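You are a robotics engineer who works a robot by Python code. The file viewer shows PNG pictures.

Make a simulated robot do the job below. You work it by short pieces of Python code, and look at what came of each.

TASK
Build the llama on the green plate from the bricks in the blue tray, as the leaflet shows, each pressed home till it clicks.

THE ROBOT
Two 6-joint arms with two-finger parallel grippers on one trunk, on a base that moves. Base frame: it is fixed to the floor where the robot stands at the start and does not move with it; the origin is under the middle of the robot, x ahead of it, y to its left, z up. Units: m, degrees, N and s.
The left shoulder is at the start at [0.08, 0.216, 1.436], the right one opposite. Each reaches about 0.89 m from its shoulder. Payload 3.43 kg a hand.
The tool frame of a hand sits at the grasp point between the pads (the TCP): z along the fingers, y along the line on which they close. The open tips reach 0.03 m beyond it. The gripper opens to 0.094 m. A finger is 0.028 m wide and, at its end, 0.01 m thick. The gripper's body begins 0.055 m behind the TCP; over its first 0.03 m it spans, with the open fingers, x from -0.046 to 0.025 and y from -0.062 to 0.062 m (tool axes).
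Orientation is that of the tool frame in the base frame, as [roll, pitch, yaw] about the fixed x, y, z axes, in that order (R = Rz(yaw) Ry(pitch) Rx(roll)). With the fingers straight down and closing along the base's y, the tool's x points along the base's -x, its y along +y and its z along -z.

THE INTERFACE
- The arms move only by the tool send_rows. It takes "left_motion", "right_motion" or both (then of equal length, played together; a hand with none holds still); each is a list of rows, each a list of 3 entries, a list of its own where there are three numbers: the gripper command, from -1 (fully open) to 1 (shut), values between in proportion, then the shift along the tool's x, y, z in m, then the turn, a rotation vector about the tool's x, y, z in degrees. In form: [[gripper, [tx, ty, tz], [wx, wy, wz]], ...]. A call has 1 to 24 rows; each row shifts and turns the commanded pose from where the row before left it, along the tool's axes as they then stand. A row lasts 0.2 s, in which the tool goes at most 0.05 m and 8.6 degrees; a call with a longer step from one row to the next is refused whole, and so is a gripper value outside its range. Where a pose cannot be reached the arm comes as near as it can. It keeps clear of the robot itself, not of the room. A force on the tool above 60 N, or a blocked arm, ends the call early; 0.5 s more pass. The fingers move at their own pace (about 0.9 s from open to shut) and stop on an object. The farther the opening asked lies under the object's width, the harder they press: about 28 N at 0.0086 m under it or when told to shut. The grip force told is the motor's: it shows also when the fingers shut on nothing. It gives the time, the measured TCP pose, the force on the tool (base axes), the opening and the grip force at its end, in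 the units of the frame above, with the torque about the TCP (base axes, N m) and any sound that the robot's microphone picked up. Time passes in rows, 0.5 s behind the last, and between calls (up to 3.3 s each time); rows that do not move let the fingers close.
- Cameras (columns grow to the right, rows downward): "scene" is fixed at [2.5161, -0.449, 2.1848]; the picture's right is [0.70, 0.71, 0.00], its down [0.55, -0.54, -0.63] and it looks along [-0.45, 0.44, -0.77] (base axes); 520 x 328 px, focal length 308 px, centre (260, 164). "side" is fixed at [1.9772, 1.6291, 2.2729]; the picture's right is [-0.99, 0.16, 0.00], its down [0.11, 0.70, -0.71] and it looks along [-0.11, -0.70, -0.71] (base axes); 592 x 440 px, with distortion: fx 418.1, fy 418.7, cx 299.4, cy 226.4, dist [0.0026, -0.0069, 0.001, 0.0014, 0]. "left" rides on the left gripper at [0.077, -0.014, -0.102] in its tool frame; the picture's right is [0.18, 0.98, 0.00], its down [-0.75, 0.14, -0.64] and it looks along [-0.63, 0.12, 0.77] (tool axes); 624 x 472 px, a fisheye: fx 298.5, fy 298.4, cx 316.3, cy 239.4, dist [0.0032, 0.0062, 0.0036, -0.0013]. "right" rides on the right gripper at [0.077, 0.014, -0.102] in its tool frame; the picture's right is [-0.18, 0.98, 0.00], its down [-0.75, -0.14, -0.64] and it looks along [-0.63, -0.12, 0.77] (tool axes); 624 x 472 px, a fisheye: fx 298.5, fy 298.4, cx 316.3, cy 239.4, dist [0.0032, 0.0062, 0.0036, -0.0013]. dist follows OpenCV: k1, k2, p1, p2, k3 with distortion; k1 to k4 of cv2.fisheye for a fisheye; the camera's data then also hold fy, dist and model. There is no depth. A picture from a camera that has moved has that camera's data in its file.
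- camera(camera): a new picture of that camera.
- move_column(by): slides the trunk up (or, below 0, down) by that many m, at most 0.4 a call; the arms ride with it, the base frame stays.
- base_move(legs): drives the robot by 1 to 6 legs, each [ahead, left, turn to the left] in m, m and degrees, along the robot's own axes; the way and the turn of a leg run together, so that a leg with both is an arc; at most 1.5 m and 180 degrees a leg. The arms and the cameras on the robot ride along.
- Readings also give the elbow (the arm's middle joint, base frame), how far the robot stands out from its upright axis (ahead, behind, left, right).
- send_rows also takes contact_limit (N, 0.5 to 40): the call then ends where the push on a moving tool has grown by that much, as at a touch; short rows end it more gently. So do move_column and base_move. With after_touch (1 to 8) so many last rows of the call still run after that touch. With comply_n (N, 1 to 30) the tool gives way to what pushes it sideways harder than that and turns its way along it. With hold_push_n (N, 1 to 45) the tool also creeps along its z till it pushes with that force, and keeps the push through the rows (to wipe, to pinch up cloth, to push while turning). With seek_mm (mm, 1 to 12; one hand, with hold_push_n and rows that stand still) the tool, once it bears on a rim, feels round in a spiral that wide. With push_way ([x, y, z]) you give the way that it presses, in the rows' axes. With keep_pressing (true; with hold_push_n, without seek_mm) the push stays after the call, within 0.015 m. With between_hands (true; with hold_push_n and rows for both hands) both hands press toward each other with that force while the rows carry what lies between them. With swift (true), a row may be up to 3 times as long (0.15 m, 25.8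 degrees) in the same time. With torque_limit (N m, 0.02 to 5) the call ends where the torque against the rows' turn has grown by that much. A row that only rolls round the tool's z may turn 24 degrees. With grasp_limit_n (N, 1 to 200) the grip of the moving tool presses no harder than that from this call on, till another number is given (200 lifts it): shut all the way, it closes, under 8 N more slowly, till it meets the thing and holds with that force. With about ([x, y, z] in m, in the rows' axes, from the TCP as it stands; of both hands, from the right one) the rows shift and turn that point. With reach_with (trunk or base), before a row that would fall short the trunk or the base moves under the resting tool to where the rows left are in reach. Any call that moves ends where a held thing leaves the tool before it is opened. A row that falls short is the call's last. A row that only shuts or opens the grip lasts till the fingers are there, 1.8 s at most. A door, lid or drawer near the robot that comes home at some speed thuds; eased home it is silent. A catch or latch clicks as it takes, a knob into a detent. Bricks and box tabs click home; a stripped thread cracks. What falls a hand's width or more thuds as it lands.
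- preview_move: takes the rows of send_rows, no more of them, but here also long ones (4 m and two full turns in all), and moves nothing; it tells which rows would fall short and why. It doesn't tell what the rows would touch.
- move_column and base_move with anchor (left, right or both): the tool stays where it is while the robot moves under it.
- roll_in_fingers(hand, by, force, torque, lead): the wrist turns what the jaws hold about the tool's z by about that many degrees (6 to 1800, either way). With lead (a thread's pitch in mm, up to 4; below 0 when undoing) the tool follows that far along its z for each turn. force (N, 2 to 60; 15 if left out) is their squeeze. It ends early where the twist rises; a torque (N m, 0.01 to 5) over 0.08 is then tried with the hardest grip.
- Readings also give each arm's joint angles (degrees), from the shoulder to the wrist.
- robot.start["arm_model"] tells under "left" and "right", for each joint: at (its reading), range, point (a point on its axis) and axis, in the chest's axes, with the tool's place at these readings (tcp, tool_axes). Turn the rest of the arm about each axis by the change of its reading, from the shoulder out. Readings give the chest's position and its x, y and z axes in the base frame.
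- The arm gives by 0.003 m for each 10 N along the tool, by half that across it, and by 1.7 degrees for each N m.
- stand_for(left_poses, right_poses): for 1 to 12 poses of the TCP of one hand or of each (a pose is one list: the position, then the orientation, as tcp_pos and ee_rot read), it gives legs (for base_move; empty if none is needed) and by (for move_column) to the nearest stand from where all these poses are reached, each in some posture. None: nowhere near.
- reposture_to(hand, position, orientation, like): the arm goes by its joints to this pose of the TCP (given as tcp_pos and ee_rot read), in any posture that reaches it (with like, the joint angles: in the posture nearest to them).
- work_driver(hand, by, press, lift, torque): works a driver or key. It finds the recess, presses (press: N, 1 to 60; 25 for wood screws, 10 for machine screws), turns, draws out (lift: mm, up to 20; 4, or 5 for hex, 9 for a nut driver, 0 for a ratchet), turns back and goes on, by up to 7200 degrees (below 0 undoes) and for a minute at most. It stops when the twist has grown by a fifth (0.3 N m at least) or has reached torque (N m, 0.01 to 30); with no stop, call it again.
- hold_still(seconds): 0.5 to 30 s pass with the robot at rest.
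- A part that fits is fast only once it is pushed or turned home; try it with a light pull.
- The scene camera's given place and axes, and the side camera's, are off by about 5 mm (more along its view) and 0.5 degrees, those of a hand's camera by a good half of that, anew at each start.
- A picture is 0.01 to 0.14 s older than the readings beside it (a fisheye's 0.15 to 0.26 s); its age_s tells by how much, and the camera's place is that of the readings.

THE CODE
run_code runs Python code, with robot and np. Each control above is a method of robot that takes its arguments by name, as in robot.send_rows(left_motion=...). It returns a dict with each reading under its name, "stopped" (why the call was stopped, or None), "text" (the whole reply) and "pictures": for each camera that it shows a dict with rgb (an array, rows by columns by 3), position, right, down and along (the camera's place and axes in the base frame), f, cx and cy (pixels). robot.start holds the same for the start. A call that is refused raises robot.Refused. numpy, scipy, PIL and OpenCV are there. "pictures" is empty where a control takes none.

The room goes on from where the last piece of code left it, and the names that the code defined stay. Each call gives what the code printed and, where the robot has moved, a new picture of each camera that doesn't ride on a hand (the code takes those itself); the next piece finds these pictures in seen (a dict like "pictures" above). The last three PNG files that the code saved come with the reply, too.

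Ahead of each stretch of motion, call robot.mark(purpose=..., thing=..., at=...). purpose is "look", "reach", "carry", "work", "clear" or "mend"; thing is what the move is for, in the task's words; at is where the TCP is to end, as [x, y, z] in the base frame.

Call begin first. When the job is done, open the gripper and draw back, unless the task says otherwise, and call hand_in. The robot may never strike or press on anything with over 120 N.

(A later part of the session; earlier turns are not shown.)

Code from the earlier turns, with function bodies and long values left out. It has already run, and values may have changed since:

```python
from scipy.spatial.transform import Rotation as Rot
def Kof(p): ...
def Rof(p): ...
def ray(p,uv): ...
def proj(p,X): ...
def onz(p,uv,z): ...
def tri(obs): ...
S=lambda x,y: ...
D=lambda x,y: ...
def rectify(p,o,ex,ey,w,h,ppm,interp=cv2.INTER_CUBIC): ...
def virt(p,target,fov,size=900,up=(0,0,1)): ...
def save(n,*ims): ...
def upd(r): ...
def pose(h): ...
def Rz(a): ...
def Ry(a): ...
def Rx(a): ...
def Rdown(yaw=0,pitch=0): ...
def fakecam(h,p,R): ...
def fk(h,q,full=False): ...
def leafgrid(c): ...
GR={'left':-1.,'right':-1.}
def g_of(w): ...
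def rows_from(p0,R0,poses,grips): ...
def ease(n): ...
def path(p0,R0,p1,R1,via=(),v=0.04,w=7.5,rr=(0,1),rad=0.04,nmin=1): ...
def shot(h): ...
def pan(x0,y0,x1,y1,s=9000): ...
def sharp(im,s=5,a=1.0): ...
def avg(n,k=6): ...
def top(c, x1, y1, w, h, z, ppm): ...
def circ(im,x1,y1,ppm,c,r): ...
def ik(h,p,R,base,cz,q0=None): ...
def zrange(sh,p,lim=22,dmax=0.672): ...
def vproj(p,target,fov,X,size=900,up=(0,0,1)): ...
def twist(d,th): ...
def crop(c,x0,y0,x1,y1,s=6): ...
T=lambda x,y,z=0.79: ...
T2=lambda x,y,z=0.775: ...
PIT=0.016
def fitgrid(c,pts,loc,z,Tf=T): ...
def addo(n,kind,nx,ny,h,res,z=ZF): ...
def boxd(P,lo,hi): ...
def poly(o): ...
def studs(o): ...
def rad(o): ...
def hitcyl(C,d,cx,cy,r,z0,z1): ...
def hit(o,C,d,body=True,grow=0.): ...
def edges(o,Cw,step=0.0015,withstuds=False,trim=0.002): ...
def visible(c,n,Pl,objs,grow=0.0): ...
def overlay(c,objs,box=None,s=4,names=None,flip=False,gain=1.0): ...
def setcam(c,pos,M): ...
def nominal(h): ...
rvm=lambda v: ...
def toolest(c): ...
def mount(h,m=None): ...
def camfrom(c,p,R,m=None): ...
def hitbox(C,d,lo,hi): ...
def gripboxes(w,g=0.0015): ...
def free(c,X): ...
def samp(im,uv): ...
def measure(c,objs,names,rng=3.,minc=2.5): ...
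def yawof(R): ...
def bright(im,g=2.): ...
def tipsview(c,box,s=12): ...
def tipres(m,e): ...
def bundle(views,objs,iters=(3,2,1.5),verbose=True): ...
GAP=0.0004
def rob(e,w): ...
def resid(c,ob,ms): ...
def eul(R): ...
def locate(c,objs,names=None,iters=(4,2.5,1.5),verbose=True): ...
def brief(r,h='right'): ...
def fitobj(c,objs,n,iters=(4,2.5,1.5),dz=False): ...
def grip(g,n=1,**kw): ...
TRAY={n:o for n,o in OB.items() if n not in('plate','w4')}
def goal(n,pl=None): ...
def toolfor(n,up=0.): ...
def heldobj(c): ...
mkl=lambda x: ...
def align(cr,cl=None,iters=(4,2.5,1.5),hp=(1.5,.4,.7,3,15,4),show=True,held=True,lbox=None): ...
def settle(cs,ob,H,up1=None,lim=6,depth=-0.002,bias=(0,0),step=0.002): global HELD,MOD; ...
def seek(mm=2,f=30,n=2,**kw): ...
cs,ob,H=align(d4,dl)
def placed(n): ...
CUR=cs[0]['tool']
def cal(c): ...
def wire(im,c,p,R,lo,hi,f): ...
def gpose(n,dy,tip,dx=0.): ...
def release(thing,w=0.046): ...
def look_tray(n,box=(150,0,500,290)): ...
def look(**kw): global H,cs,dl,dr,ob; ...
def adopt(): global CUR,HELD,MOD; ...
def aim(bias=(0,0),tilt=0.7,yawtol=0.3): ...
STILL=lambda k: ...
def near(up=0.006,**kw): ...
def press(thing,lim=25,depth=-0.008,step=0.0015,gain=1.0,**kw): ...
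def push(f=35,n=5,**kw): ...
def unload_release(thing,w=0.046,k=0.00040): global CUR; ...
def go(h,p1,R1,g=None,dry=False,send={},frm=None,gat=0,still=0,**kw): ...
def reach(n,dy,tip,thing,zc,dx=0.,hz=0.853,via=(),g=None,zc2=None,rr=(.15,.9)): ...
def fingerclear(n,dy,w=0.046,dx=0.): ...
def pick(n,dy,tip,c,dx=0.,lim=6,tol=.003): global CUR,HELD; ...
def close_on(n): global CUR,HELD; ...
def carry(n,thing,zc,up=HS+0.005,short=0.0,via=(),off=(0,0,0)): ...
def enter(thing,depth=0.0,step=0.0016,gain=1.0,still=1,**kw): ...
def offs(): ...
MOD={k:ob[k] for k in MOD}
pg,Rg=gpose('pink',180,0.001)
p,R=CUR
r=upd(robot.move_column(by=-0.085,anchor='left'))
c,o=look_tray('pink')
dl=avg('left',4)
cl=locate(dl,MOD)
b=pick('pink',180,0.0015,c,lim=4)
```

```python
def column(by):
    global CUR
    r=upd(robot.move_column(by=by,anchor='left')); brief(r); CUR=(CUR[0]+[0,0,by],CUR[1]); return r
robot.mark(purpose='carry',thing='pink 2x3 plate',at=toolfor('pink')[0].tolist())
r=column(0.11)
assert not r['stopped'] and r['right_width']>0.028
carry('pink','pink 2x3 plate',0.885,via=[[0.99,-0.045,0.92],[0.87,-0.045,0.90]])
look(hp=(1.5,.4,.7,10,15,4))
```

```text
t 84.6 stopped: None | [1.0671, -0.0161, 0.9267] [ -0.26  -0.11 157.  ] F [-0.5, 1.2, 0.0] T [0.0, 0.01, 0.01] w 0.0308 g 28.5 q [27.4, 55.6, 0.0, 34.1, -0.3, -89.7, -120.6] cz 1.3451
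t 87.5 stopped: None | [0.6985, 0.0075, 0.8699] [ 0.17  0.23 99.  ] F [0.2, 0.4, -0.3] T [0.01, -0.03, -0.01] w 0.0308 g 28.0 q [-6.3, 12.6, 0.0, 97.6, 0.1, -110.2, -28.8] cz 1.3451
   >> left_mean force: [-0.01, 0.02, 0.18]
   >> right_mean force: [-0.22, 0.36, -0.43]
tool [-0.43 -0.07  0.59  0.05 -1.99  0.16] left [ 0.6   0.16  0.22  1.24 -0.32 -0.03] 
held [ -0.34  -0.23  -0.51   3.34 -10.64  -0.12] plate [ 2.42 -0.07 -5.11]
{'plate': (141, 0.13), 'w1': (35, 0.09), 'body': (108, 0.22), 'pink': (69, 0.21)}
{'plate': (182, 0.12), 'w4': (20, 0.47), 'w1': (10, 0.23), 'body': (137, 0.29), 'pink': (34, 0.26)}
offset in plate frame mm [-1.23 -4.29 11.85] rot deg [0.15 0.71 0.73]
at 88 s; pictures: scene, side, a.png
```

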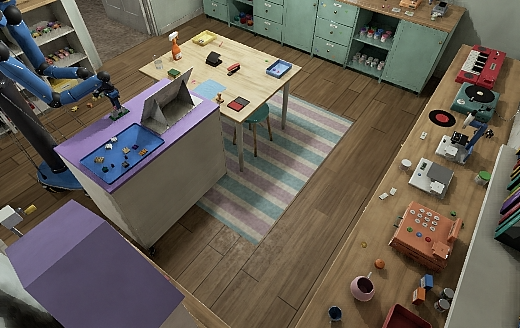

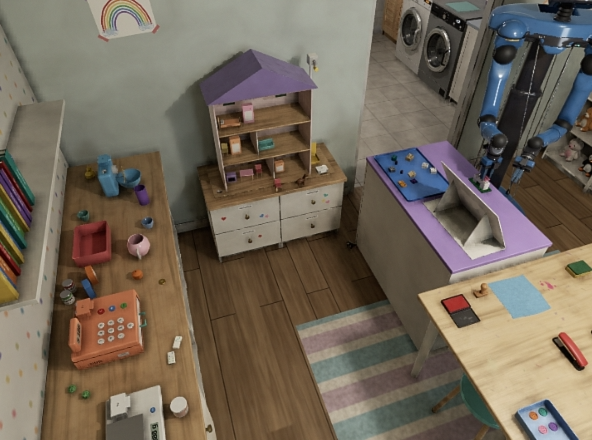

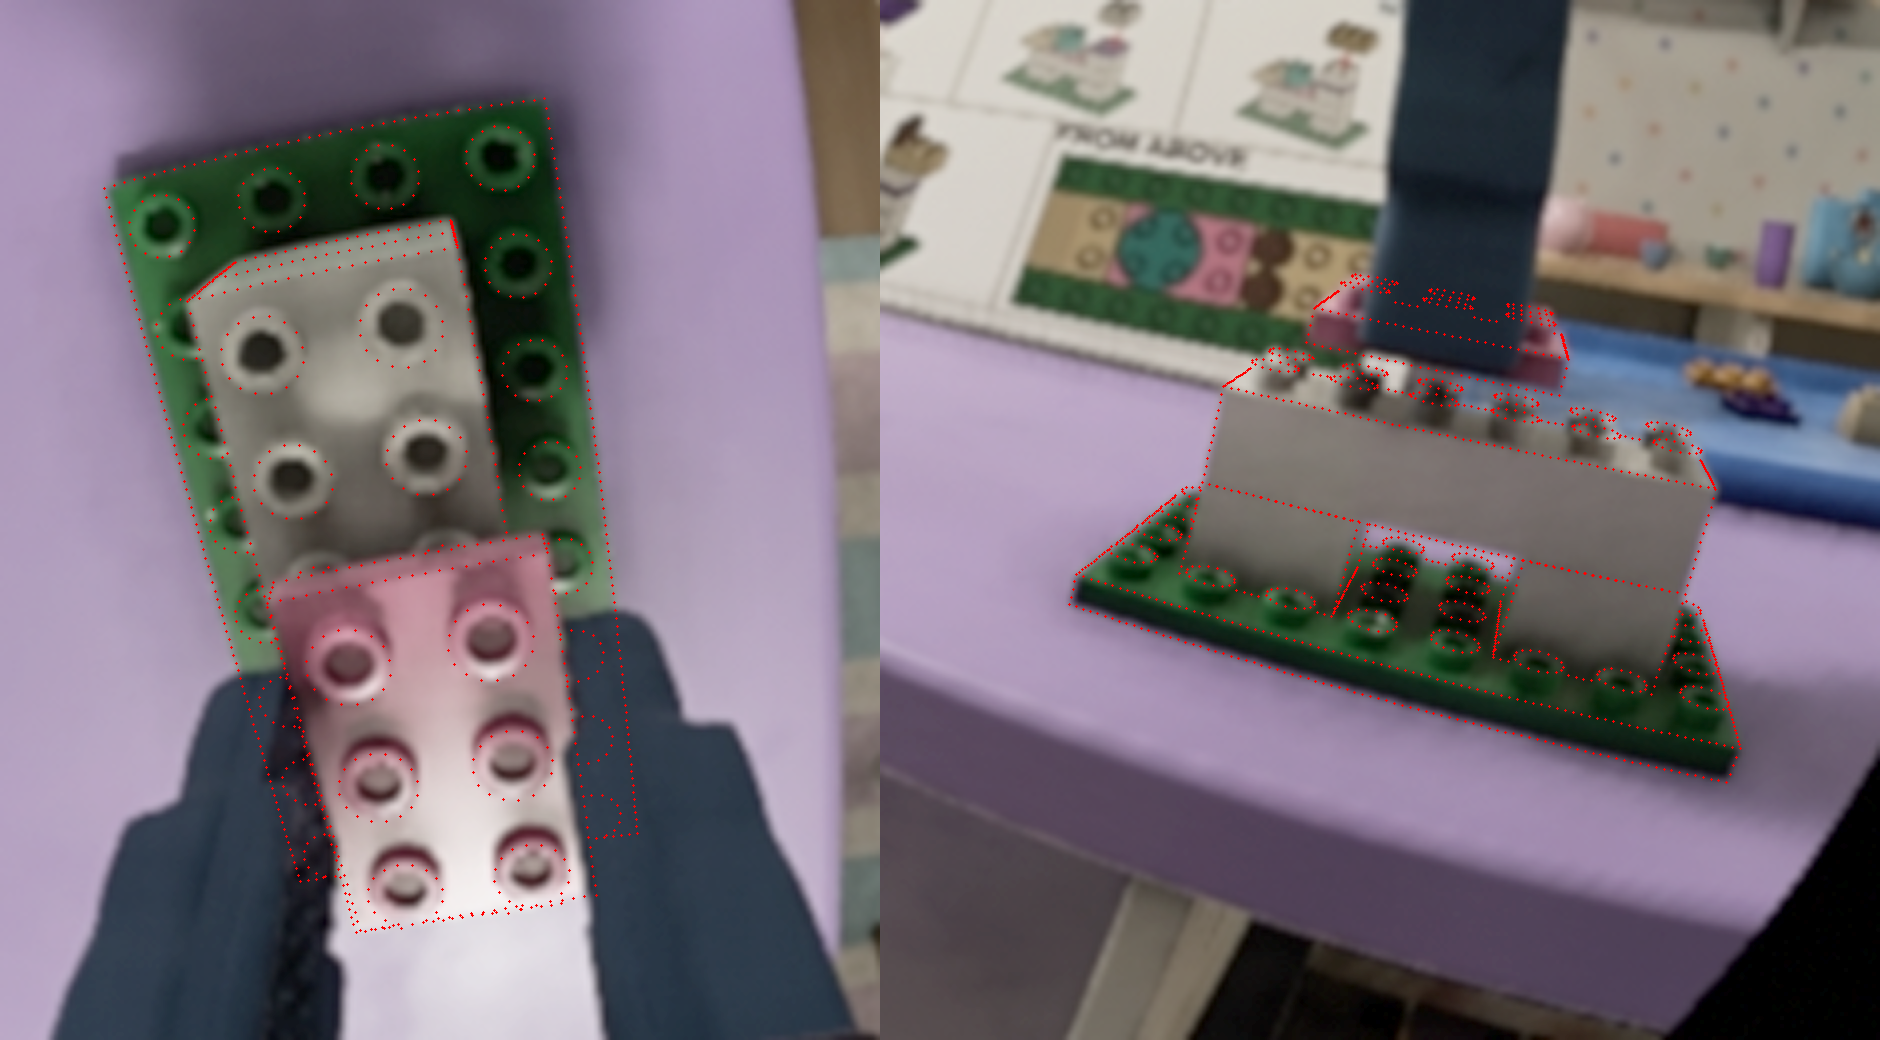

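```python
SHO=np.array([0.554,-0.394,0])
def radtan(p):
    r_=(p-SHO)*[1,1,0]; r_/=np.linalg.norm(r_); return r_,np.array([-r_[1],r_[0],0])
def near(up=0.006,db=0.,**kw):
    pe,Re=aim(**kw); p,R=CUR; h0=p[2]-pe[2]; r_,t_=radtan(p); need=(pe-p)@t_
    print('need rad,tan mm',round((pe-p)@r_*1000,2),round(need*1000,2))
    if abs(need)>0.0003: pe=pe+np.sign(need)*db*t_
    ps=[(pe+[0,0,up],Re)] if abs(h0-up)<.004 else [(pe+[0,0,(h0+up)/2],Re),(pe+[0,0,up],Re)]
    r=upd(robot.send_rows(right_motion=rows_from(p,R,ps,[GR['right']]*2)+STILL(3))); brief(r); return r
near(0.0062,db=0.0007,tilt=1.0); look()
```

```text
need rad,tan mm 0.93 -4.36
t 88.6 stopped: None | [0.7046, 0.0062, 0.8633] [ 0.07  0.21 98.  ] F [-0.2, 0.1, -0.4] T [0.03, 0.02, -0.01] w 0.0308 g 28.2 q [-5.5, 12.5, 0.0, 96.6, 0.1, -109.1, -28.7] cz 1.3451
   >> left_mean force: [0.37, -0.11, -0.01]
   >> right_mean force: [-0.03, 0.22, 0.12]
tool [-0.1  -0.03  0.8   0.7  -2.09  0.11] left [ 0.24  0.08  0.06  1.18 -0.13 -0.1 ] 
held [-0.07 -0.01  0.42 -0.09  5.47  1.75] plate [-0.42 -0.16  0.29]
{'plate': (179, 0.19), 'w1': (37, 0.15), 'body': (114, 0.18), 'pink': (71, 0.15)}
{'plate': (189, 0.16), 'w4': (15, 0.39), 'w1': (9, 0.22), 'body': (118, 0.19), 'pink': (34, 0.23)}
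offset in plate frame mm [0.59 1.72 5.52] rot deg [ 0.21  0.39 -0.37]
at 89 s; pictures: scene, side, a.png
```

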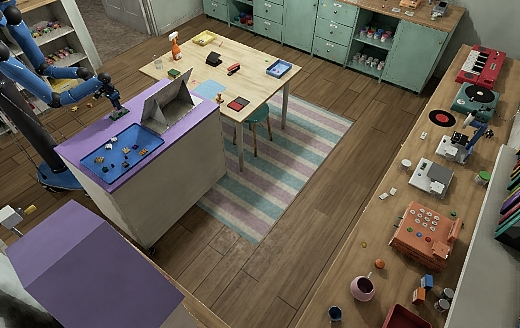

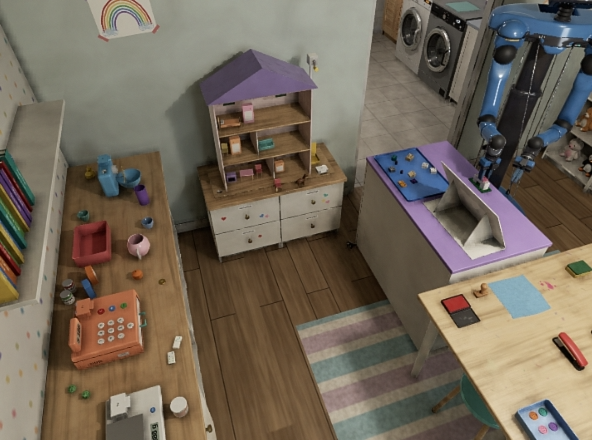

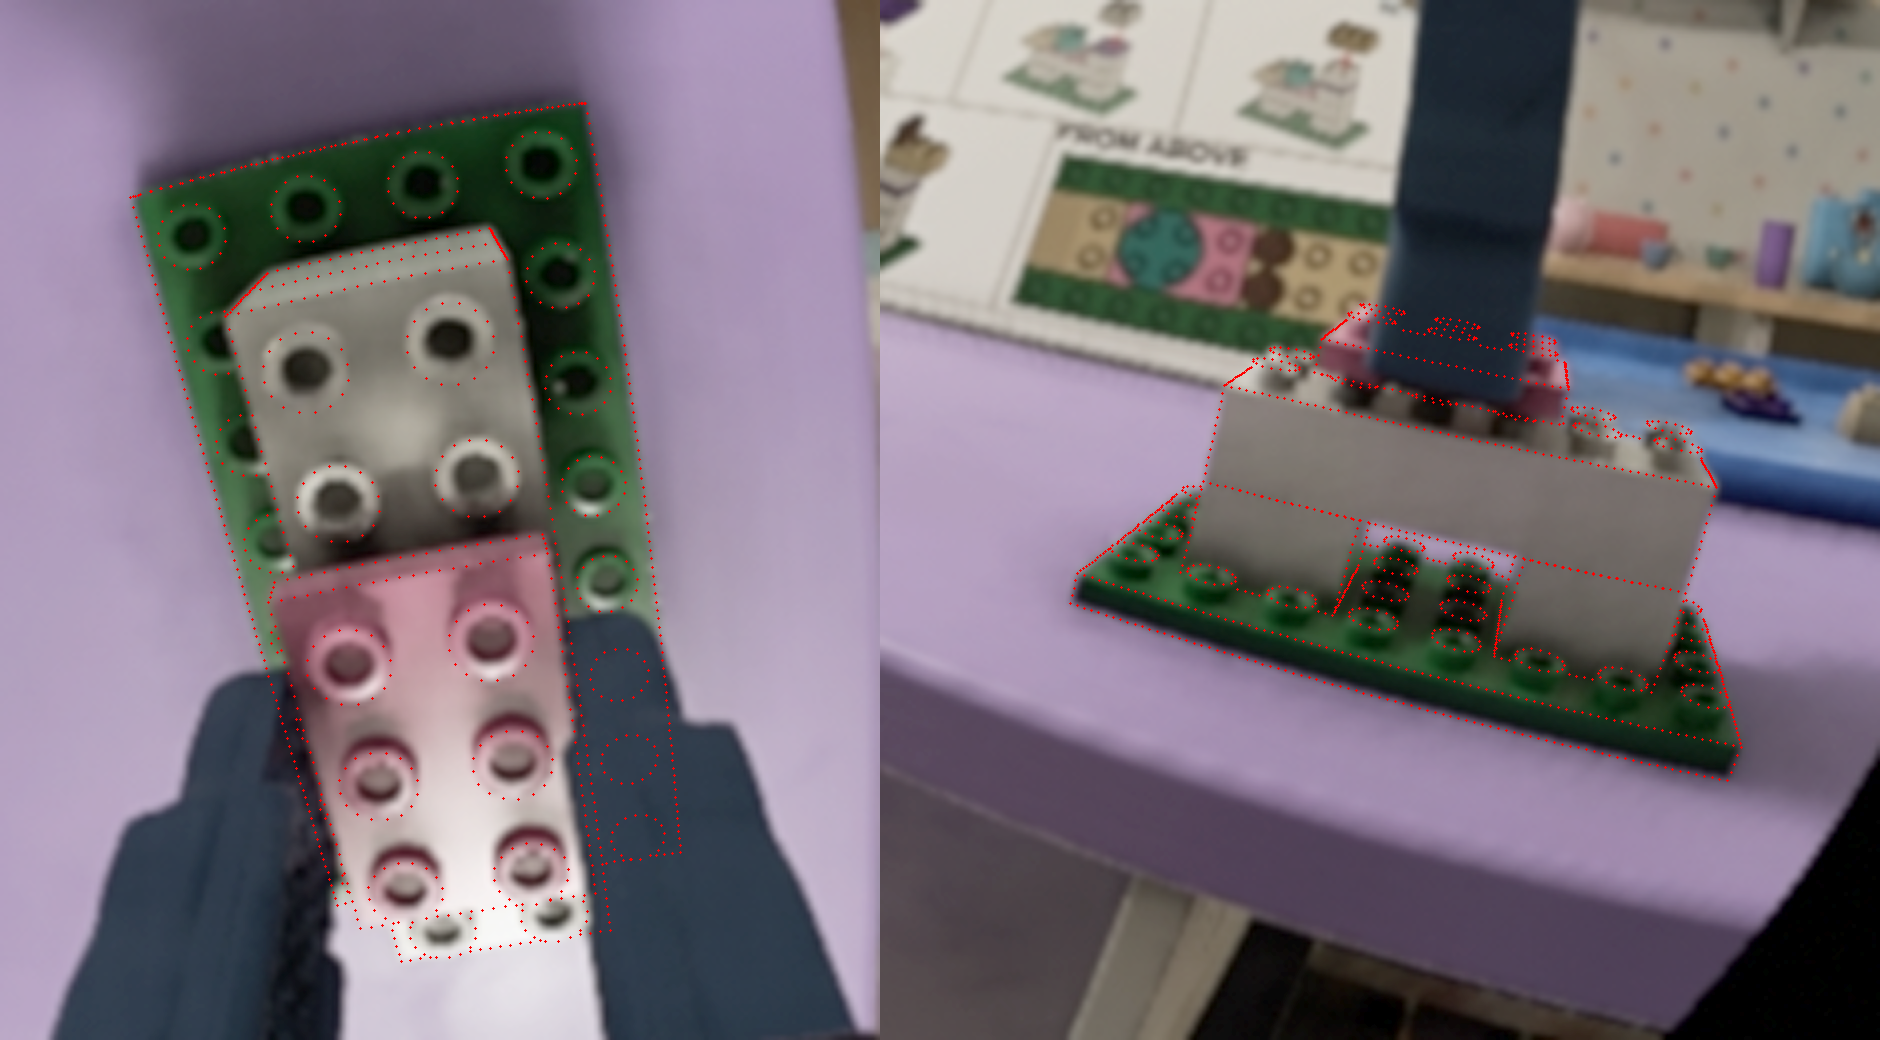

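```python
def near(up=0.006,db=0.,k=None,**kw):
    pe,Re=aim(**kw); p,R=CUR; r_,t_=radtan(p); need=(pe-p)@t_
    print('need rad,tan mm',round((pe-p)@r_*1000,2),round(need*1000,2))
    if abs(need)>0.0003: pe=pe+np.sign(need)*db*t_
    pe=pe+[0,0,up]; k=k or int(np.clip(np.ceil(np.linalg.norm((pe-p)[:2])/0.001),2,4))
    rv=Rot.from_matrix(R.T@Re).as_rotvec()
    ps=[(p+(pe-p)*f,R@rvm(rv*f)) for f in np.arange(1,k+1)/k]
    r=upd(robot.send_rows(right_motion=rows_from(p,R,ps,[GR['right']]*k)+STILL(2))); brief(r); return r
near(0.0052,tilt=1.0,yawtol=.6); look()
```

```text
need rad,tan mm -0.31 1.79
t 89.5 stopped: None | [0.7018, 0.0064, 0.8625] [ 0.07  0.21 98.  ] F [0.4, -0.3, 0.1] T [0.02, -0.02, -0.02] w 0.0308 g 27.8 q [-5.6, 12.5, 0.0, 96.5, 0.1, -109.0, -28.6] cz 1.3451
   >> left_mean force: [-0.63, -0.43, 0.37]
   >> right_mean force: [0.11, -0.21, -0.45]
tool [-0.07  0.25  0.77  0.49 -1.95  0.11] left [ 0.18 -0.46  0.05  1.01 -0.14 -0.43] 
held [ 0.01 -0.01  0.09  0.05  2.37  0.93] plate [-0.28 -0.46  0.19]
{'plate': (155, 0.14), 'w1': (35, 0.15), 'body': (111, 0.16), 'pink': (70, 0.18)}
{'plate': (184, 0.13), 'w4': (18, 0.98), 'w1': (10, 0.15), 'body': (122, 0.19), 'pink': (36, 0.25)}
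offset in plate frame mm [0.19 0.51 4.77] rot deg [ 0.16  0.21 -0.43]
at 90 s; pictures: scene, side, a.png
```

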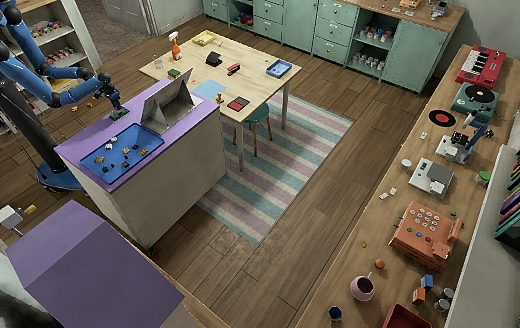

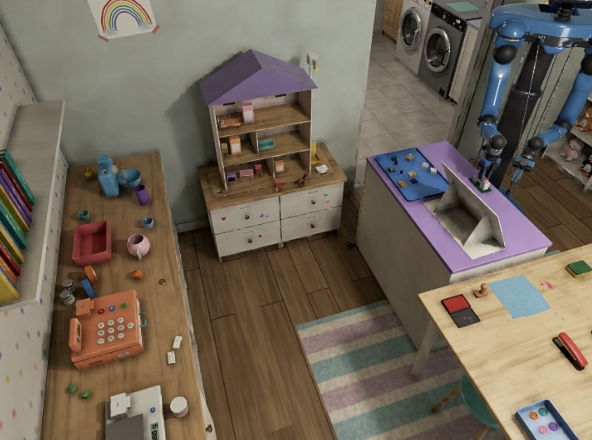

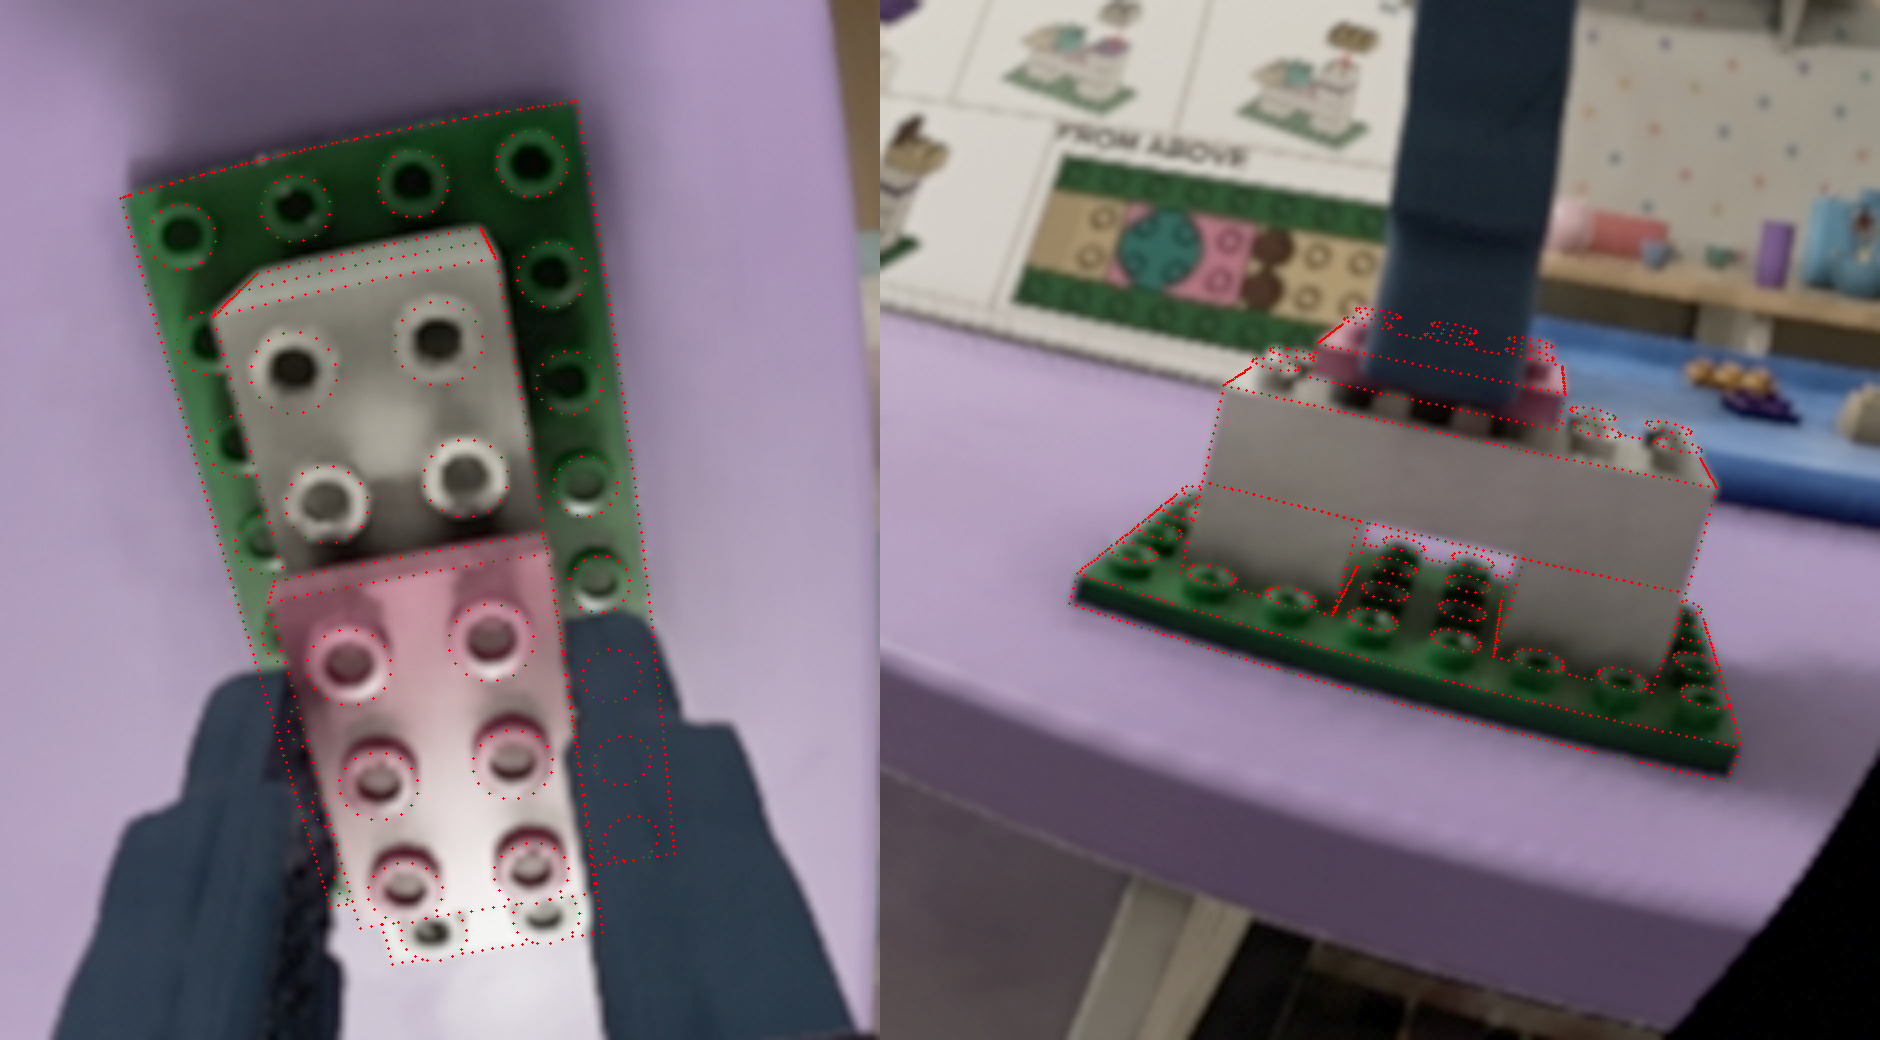

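```python
r=enter('pink 2x3 plate',tilt=1.0,yawtol=.6); look()
if np.hypot(*offs()[:2])<0.7:
    adopt(); r=push(35,6); look(hp=(1.5,.4,3,10,15,4))
```

```text
t 90.6 stopped: None | [0.7024, 0.0075, 0.8611] [-0.07 -0.21 98.  ] F [-1.4, 0.1, 12.0] T [-0.15, -0.12, -0.01] w 0.0308 g 27.8 q [-5.8, 12.5, 0.0, 96.1, -0.1, -108.6, -28.5] cz 1.3455
tool [-0.17  0.08  1.55  0.69 -0.72  0.15] left [ 0.22 -0.22 -0.08  1.14  0.26 -0.34] 
held [ 0.03 -0.   -0.07 -0.02  0.31  0.8 ] plate [ 1.12  0.54 -0.19]
{'plate': (147, 0.12), 'w1': (35, 0.11), 'body': (111, 0.16), 'pink': (69, 0.14)}
{'plate': (179, 0.13), 'w4': (16, 0.48), 'w1': (9, 0.22), 'body': (119, 0.21), 'pink': (38, 0.17)}
offset in plate frame mm [-0.19 -0.53  3.98] rot deg [ 0.51  0.13 -0.52]
t 92.1 stopped: None | [0.7009, 0.0077, 0.8546] [ 0.52 -0.13 97.9 ] F [0.8, -2.8, 34.9] T [-0.17, 0.07, -0.01] w 0.0308 g 28.5 q [-5.6, 12.4, 0.0, 94.8, 0.1, -106.8, -28.6] cz 1.3456
   >> left_mean force: [0.21, 0.12, -0.02]
   >> right_mean force: [-0.82, -2.34, 25.37]
   >> heard: click
tool [ 0.17  0.06  1.19  0.24 -1.35  0.12] left [-0.27 -0.12  0.17  0.76  0.52 -0.26] 
held [ 0.27 -0.02 -2.9  -1.53  5.57  0.15] plate [-0.69 -0.03 -8.94]
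{'plate': (163, 0.2), 'w1': (37, 0.17), 'body': (119, 0.16), 'pink': (68, 0.13)}
{'plate': (180, 0.13), 'w4': (20, 0.29), 'w1': (9, 0.15), 'body': (92, 0.28), 'pink': (38, 0.08)}
offset in plate frame mm [-0.1   0.25  0.  ] rot deg [ 0.43  0.29 -0.09]
at 92 s; pictures: scene, side, a.png
```

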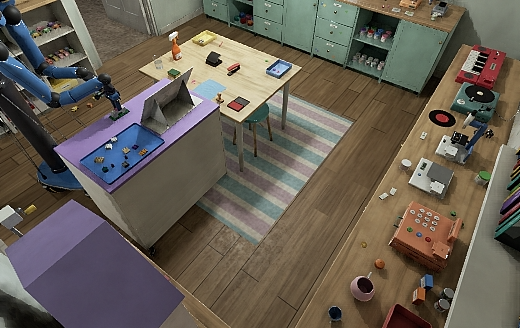

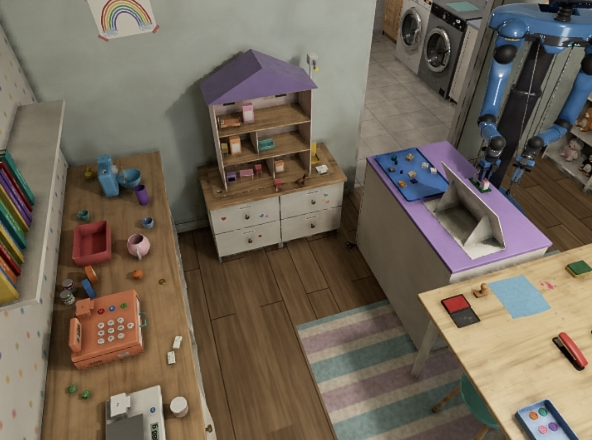

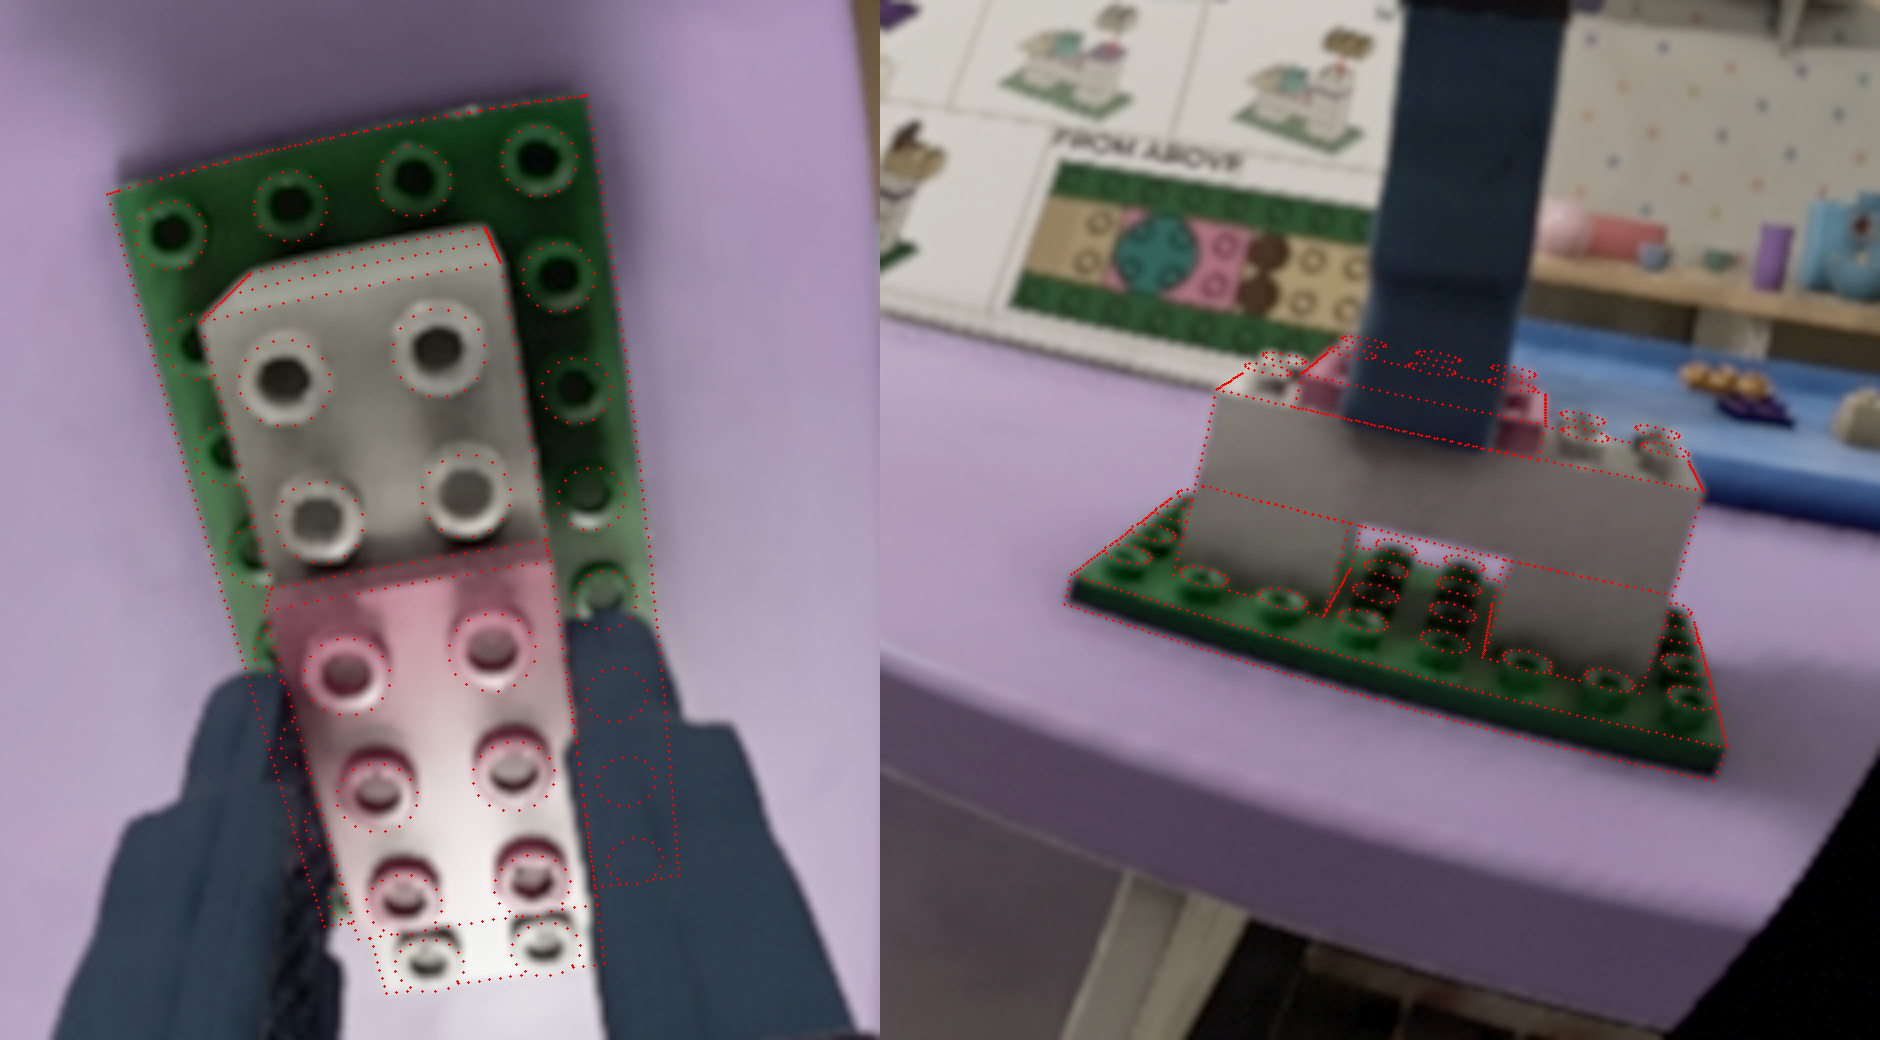

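```python
def side_check():
    global dl,cl
    dl=avg('left',4); cl=locate(dl,MOD)
    save('b.png',bright(crop(dl,20,20,270,280,4),1.3)[::-1,::-1],overlay(cl,MOD,(20,20,270,280),4,flip=True,gain=1.3))
adopt(); placed('pink')
unload_release('pink 2x3 plate',w=0.043)
reach('slope',180,0.0085,'tan slope (tail)',0.882,dx=0.007)
c,o=look_tray('slope'); side_check()
```

```text
t 92.8 stopped: None | [0.7037, 0.0081, 0.8539] [ 0.41 -0.04 97.9 ] F [0.9, 0.0, 4.1] T [0.1, -0.09, 0.03] w 0.0308 g 27.6 q [-5.7, 12.2, 0.0, 95.4, 0.1, -107.2, -28.5] cz 1.3447
t 93.7 stopped: None | [0.7036, 0.0081, 0.8542] [-0.17 -0.23 98.1 ] F [-0.7, -0.5, 0.0] T [0.0, 0.01, 0.0] w 0.0429 g 0.0 q [-5.9, 12.4, 0.0, 95.0, -0.2, -107.6, -28.4] cz 1.345
t 98.0 stopped: None | [1.0439, -0.1426, 0.8504] [0.17 0.22 7.5 ] F [-0.1, 0.2, -0.1] T [0.01, -0.01, 0.03] w 0.0429 g 0.1 q [36.7, 33.7, 0.0, 61.6, 0.1, -95.5, 19.7] cz 1.3451
locate [ 1.0434 -0.142   0.8522] [-0.    0.22  7.49] corr [-0.31 -0.15  0.85 -0.36  0.4   0.92] n 321 med 0.22
fit slope [ 1.0504 -0.1394  0.7835] -172.6 moved [ 0.19  0.02 -0.02  0.  ] n 123 med 0.234
in tool mm [-7.5  1.6 68.7]
locate [0.5551 0.0617 0.8654] [ 32.55 -36.91  41.11] corr [-0.55 -0.79 -0.13  0.33  0.35 -0.45] n 422 med 0.169
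at 98 s; pictures: scene, side, a.png, b.png
```

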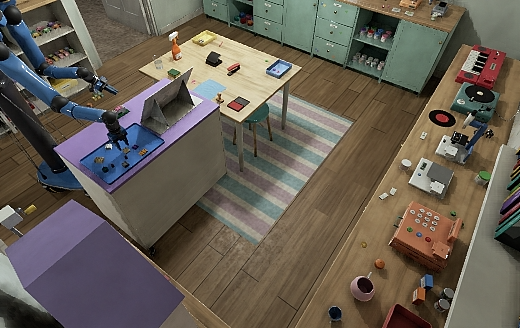

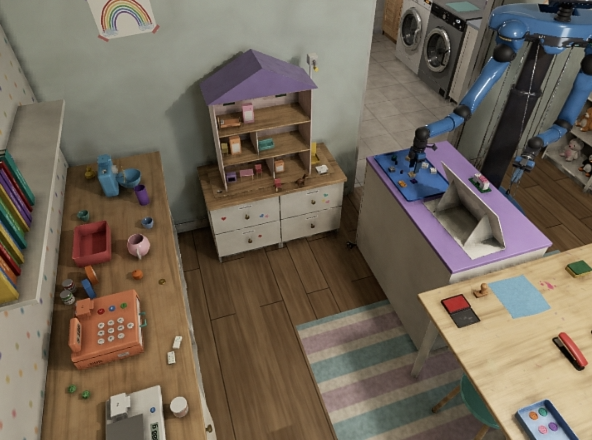

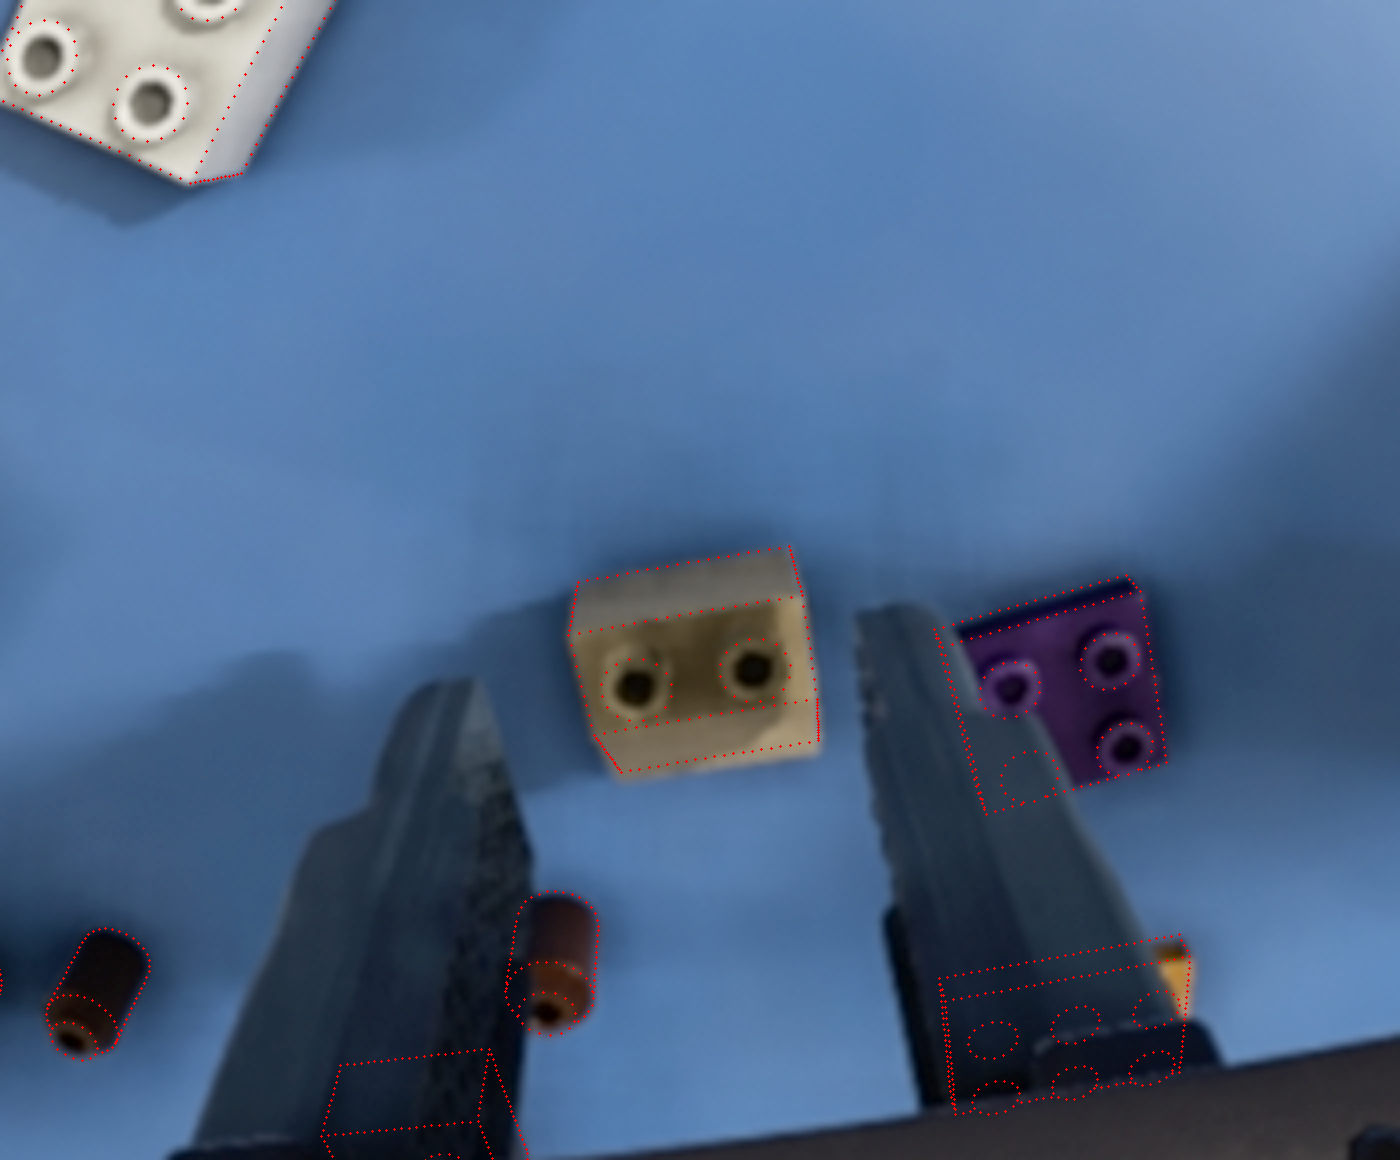

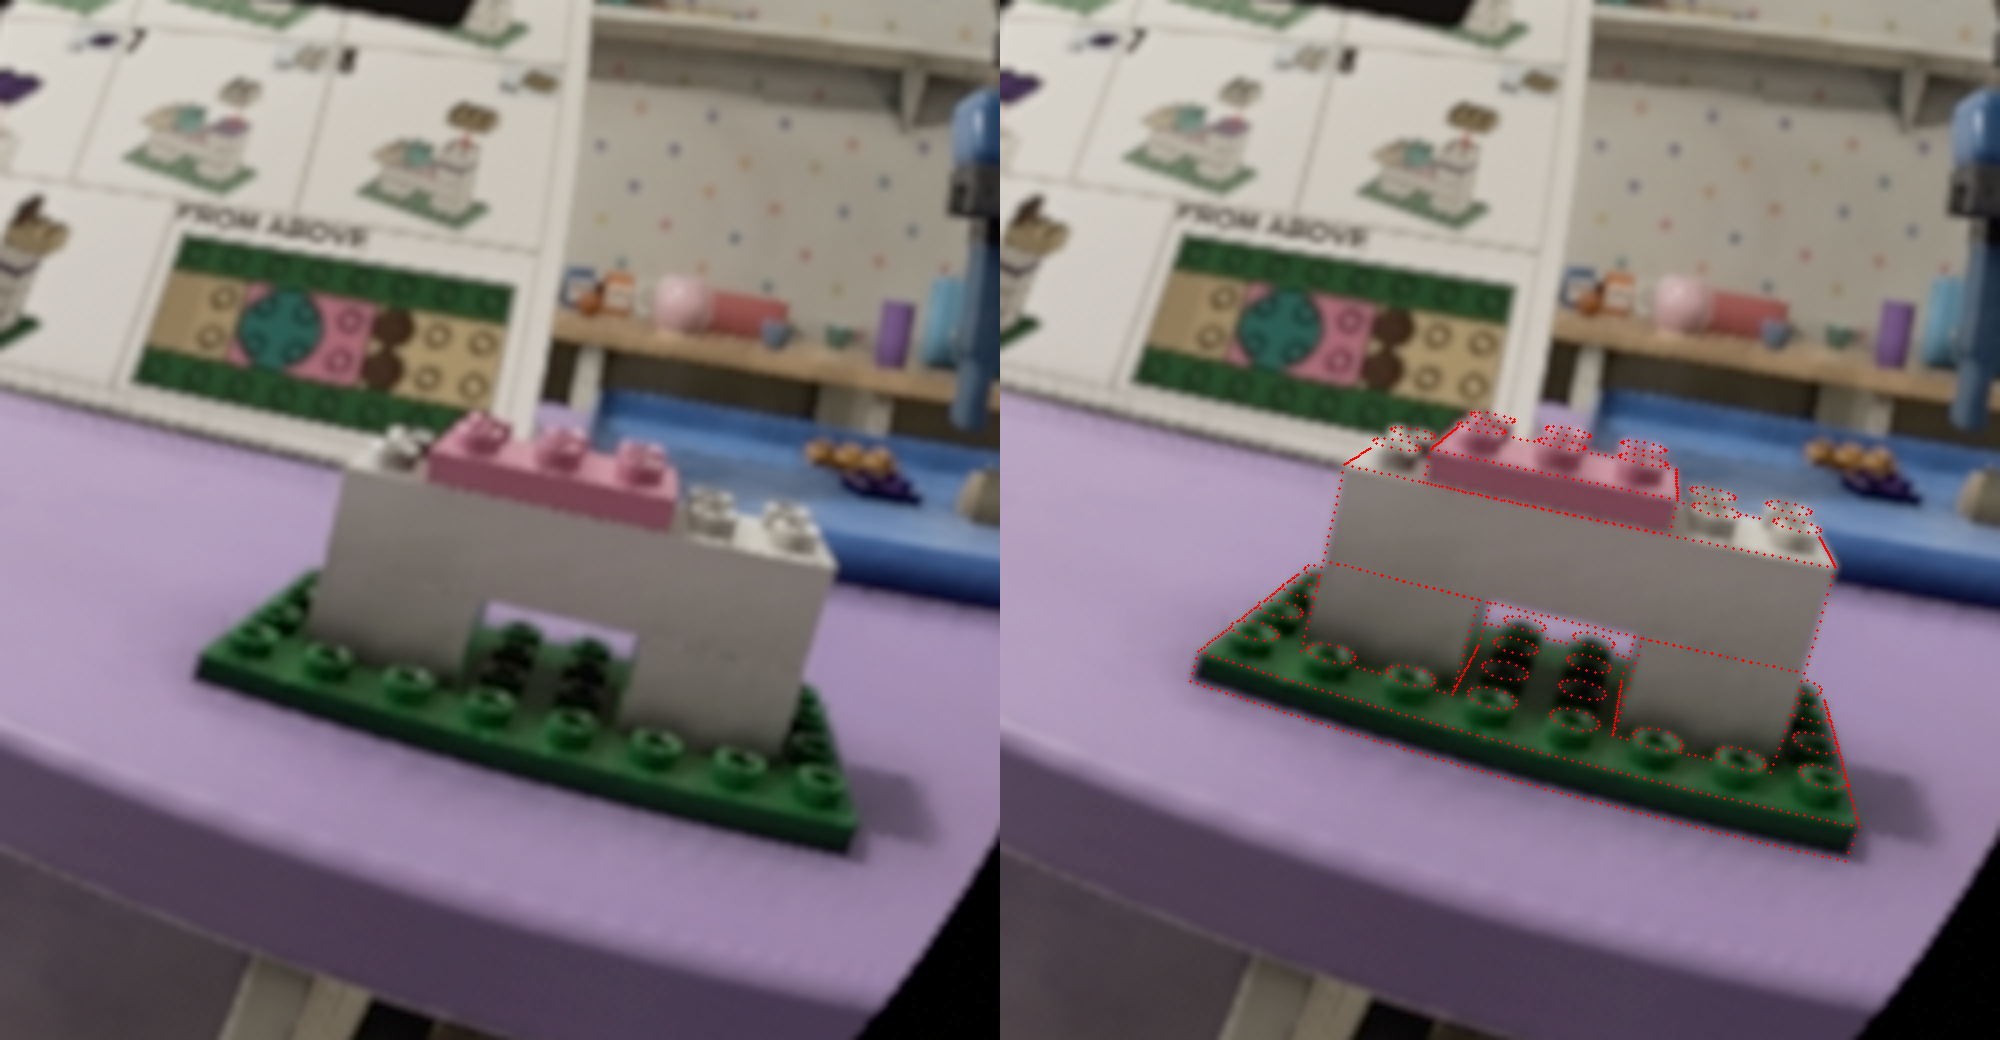

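```python
LIP=0.0055
def poly(o):
    a,b,h=o['nx']*PIT/2-GAP/2,o['ny']*PIT/2-GAP/2,o['h']
    prof=[(-a,0),(a,0),(a,h),(-a,h)] if o['kind']=='box' else [(-a,0),(a,0),(a,h),(0,h),(-a,LIP)]
    m=len(prof); V=np.array([(x,s*b,z) for s in(-1,1) for x,z in prof])
    N=[];Dd=[]
    for i in range(m):
        e=V[(i+1)%m]-V[i]; nrm=np.array([e[2],0,-e[0]]);nrm/=np.linalg.norm(nrm);N.append(nrm);Dd.append(nrm@V[i])
    N+=[np.array([0,-1.,0]),np.array([0,1.,0])];Dd+=[b,b]
    E=[]
    for i in range(m):
        j=(i+1)%m; E+=[(i,j,i,m),(m+i,m+j,i,m+1),(i,m+i,i,(i-1)%m)]
    return V,np.array(N),np.array(Dd),E
sc_=[]
for LIP in(.0045,.005,.0055,.006,.0064): sc_.append((fitobj(c,TRAY,'slope')['med'],LIP))
LIP=min(sc_)[1]; print(LIP); TRAY['slope']=fitobj(c,TRAY,'slope')
b=pick('slope',180,0.0085,c,dx=0.007)
carry('slope','tan slope (tail)',0.889,up=0.014,off=(-0.002,0,0))
look()
```

```text
fit slope [ 1.0504 -0.1394  0.7835] -172.71 moved [ 0.03 -0.02 -0.1   0.  ] n 120 med 0.22
fit slope [ 1.0505 -0.1394  0.7835] -172.65 moved [ 0.17 -0.01 -0.05  0.  ] n 135 med 0.268
fit slope [ 1.0506 -0.1394  0.7835] -172.68 moved [ 0.22 -0.01 -0.08  0.  ] n 135 med 0.284
fit slope [ 1.0507 -0.1394  0.7835] -172.68 moved [ 0.37  0.   -0.08  0.  ] n 135 med 0.316
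fit slope [ 1.0506 -0.1394  0.7835] -172.74 moved [ 0.23 -0.02 -0.14  0.  ] n 133 med 0.181
0.0064
fit slope [ 1.0506 -0.1394  0.7835] -172.74 moved [ 0.23 -0.02 -0.14  0.  ] n 133 med 0.181
t 99.8 stopped: None | [1.0448, -0.1408, 0.8205] [0.17 0.22 7.5 ] F [-0.1, -0.5, -0.7] T [-0.01, 0.02, 0.02] w 0.0429 g 0.1 q [36.5, 34.4, 0.0, 55.1, 0.1, -89.6, 19.8] cz 1.3451
locate [ 1.0437 -0.1404  0.8227] [0.   0.28 7.49] corr [-0.12 -0.    1.35 -0.26  0.23  0.51] n 256 med 0.197
fit slope [ 1.0507 -0.1396  0.7835] -173.27 moved [ 0.15 -0.18 -0.53  0.  ] n 101 med 0.213
in tool mm [-7.3 -0.1 39.2]
t 101.0 stopped: None | [1.045, -0.1407, 0.8206] [0.17 0.22 7.5 ] F [0.5, -0.1, 0.4] T [0.01, -0.03, 0.01] w 0.0304 g 28.1 q [36.5, 34.4, 0.0, 55.0, 0.1, -89.6, 19.8] cz 1.3451
   >> left_mean force: [0.07, -0.29, -0.07]
   >> right_mean force: [-0.02, 0.0, 0.05]
locate [ 1.0441 -0.1402  0.8219] [-0.02  0.29  7.47] corr [ 0.07  0.05  0.43 -0.4   0.11  0.26] n 271 med 0.252
held [-0.0069  0.      0.0384]
t 104.9 stopped: None | [0.6973, 0.0445, 0.8744] [ 0.14 -0.28 97.5 ] F [0.6, 0.1, -0.6] T [0.0, -0.03, 0.0] w 0.0304 g 28.4 q [-8.2, 18.0, 0.0, 90.9, -0.2, -108.6, -25.6] cz 1.3451
   >> left_mean force: [-0.02, -0.21, 0.19]
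   >> right_mean force: [0.64, 0.23, -0.13]
tool [-0.27  0.39  1.15 -0.09 -1.45  0.06] left [ 0.41 -0.77 -0.32  0.16 -0.22 -0.53] 
held [ 0.3  -0.2  -0.43 -0.45 -9.26  0.38] plate [ 1.25 -0.3  -1.59]
{'plate': (138, 0.07), 'body': (44, 0.1), 'pink': (88, 0.17), 'slope': (69, 0.23)}
{'plate': (159, 0.14), 'w4': (22, 0.31), 'w1': (9, 0.23), 'body': (117, 0.15), 'pink': (86, 0.16), 'slope': (29, 0.39)}
offset in plate frame mm [-4.64 -0.97 12.14] rot deg [ 0.4   0.59 -0.25]
at 105 s; pictures: scene, side, a.png
```

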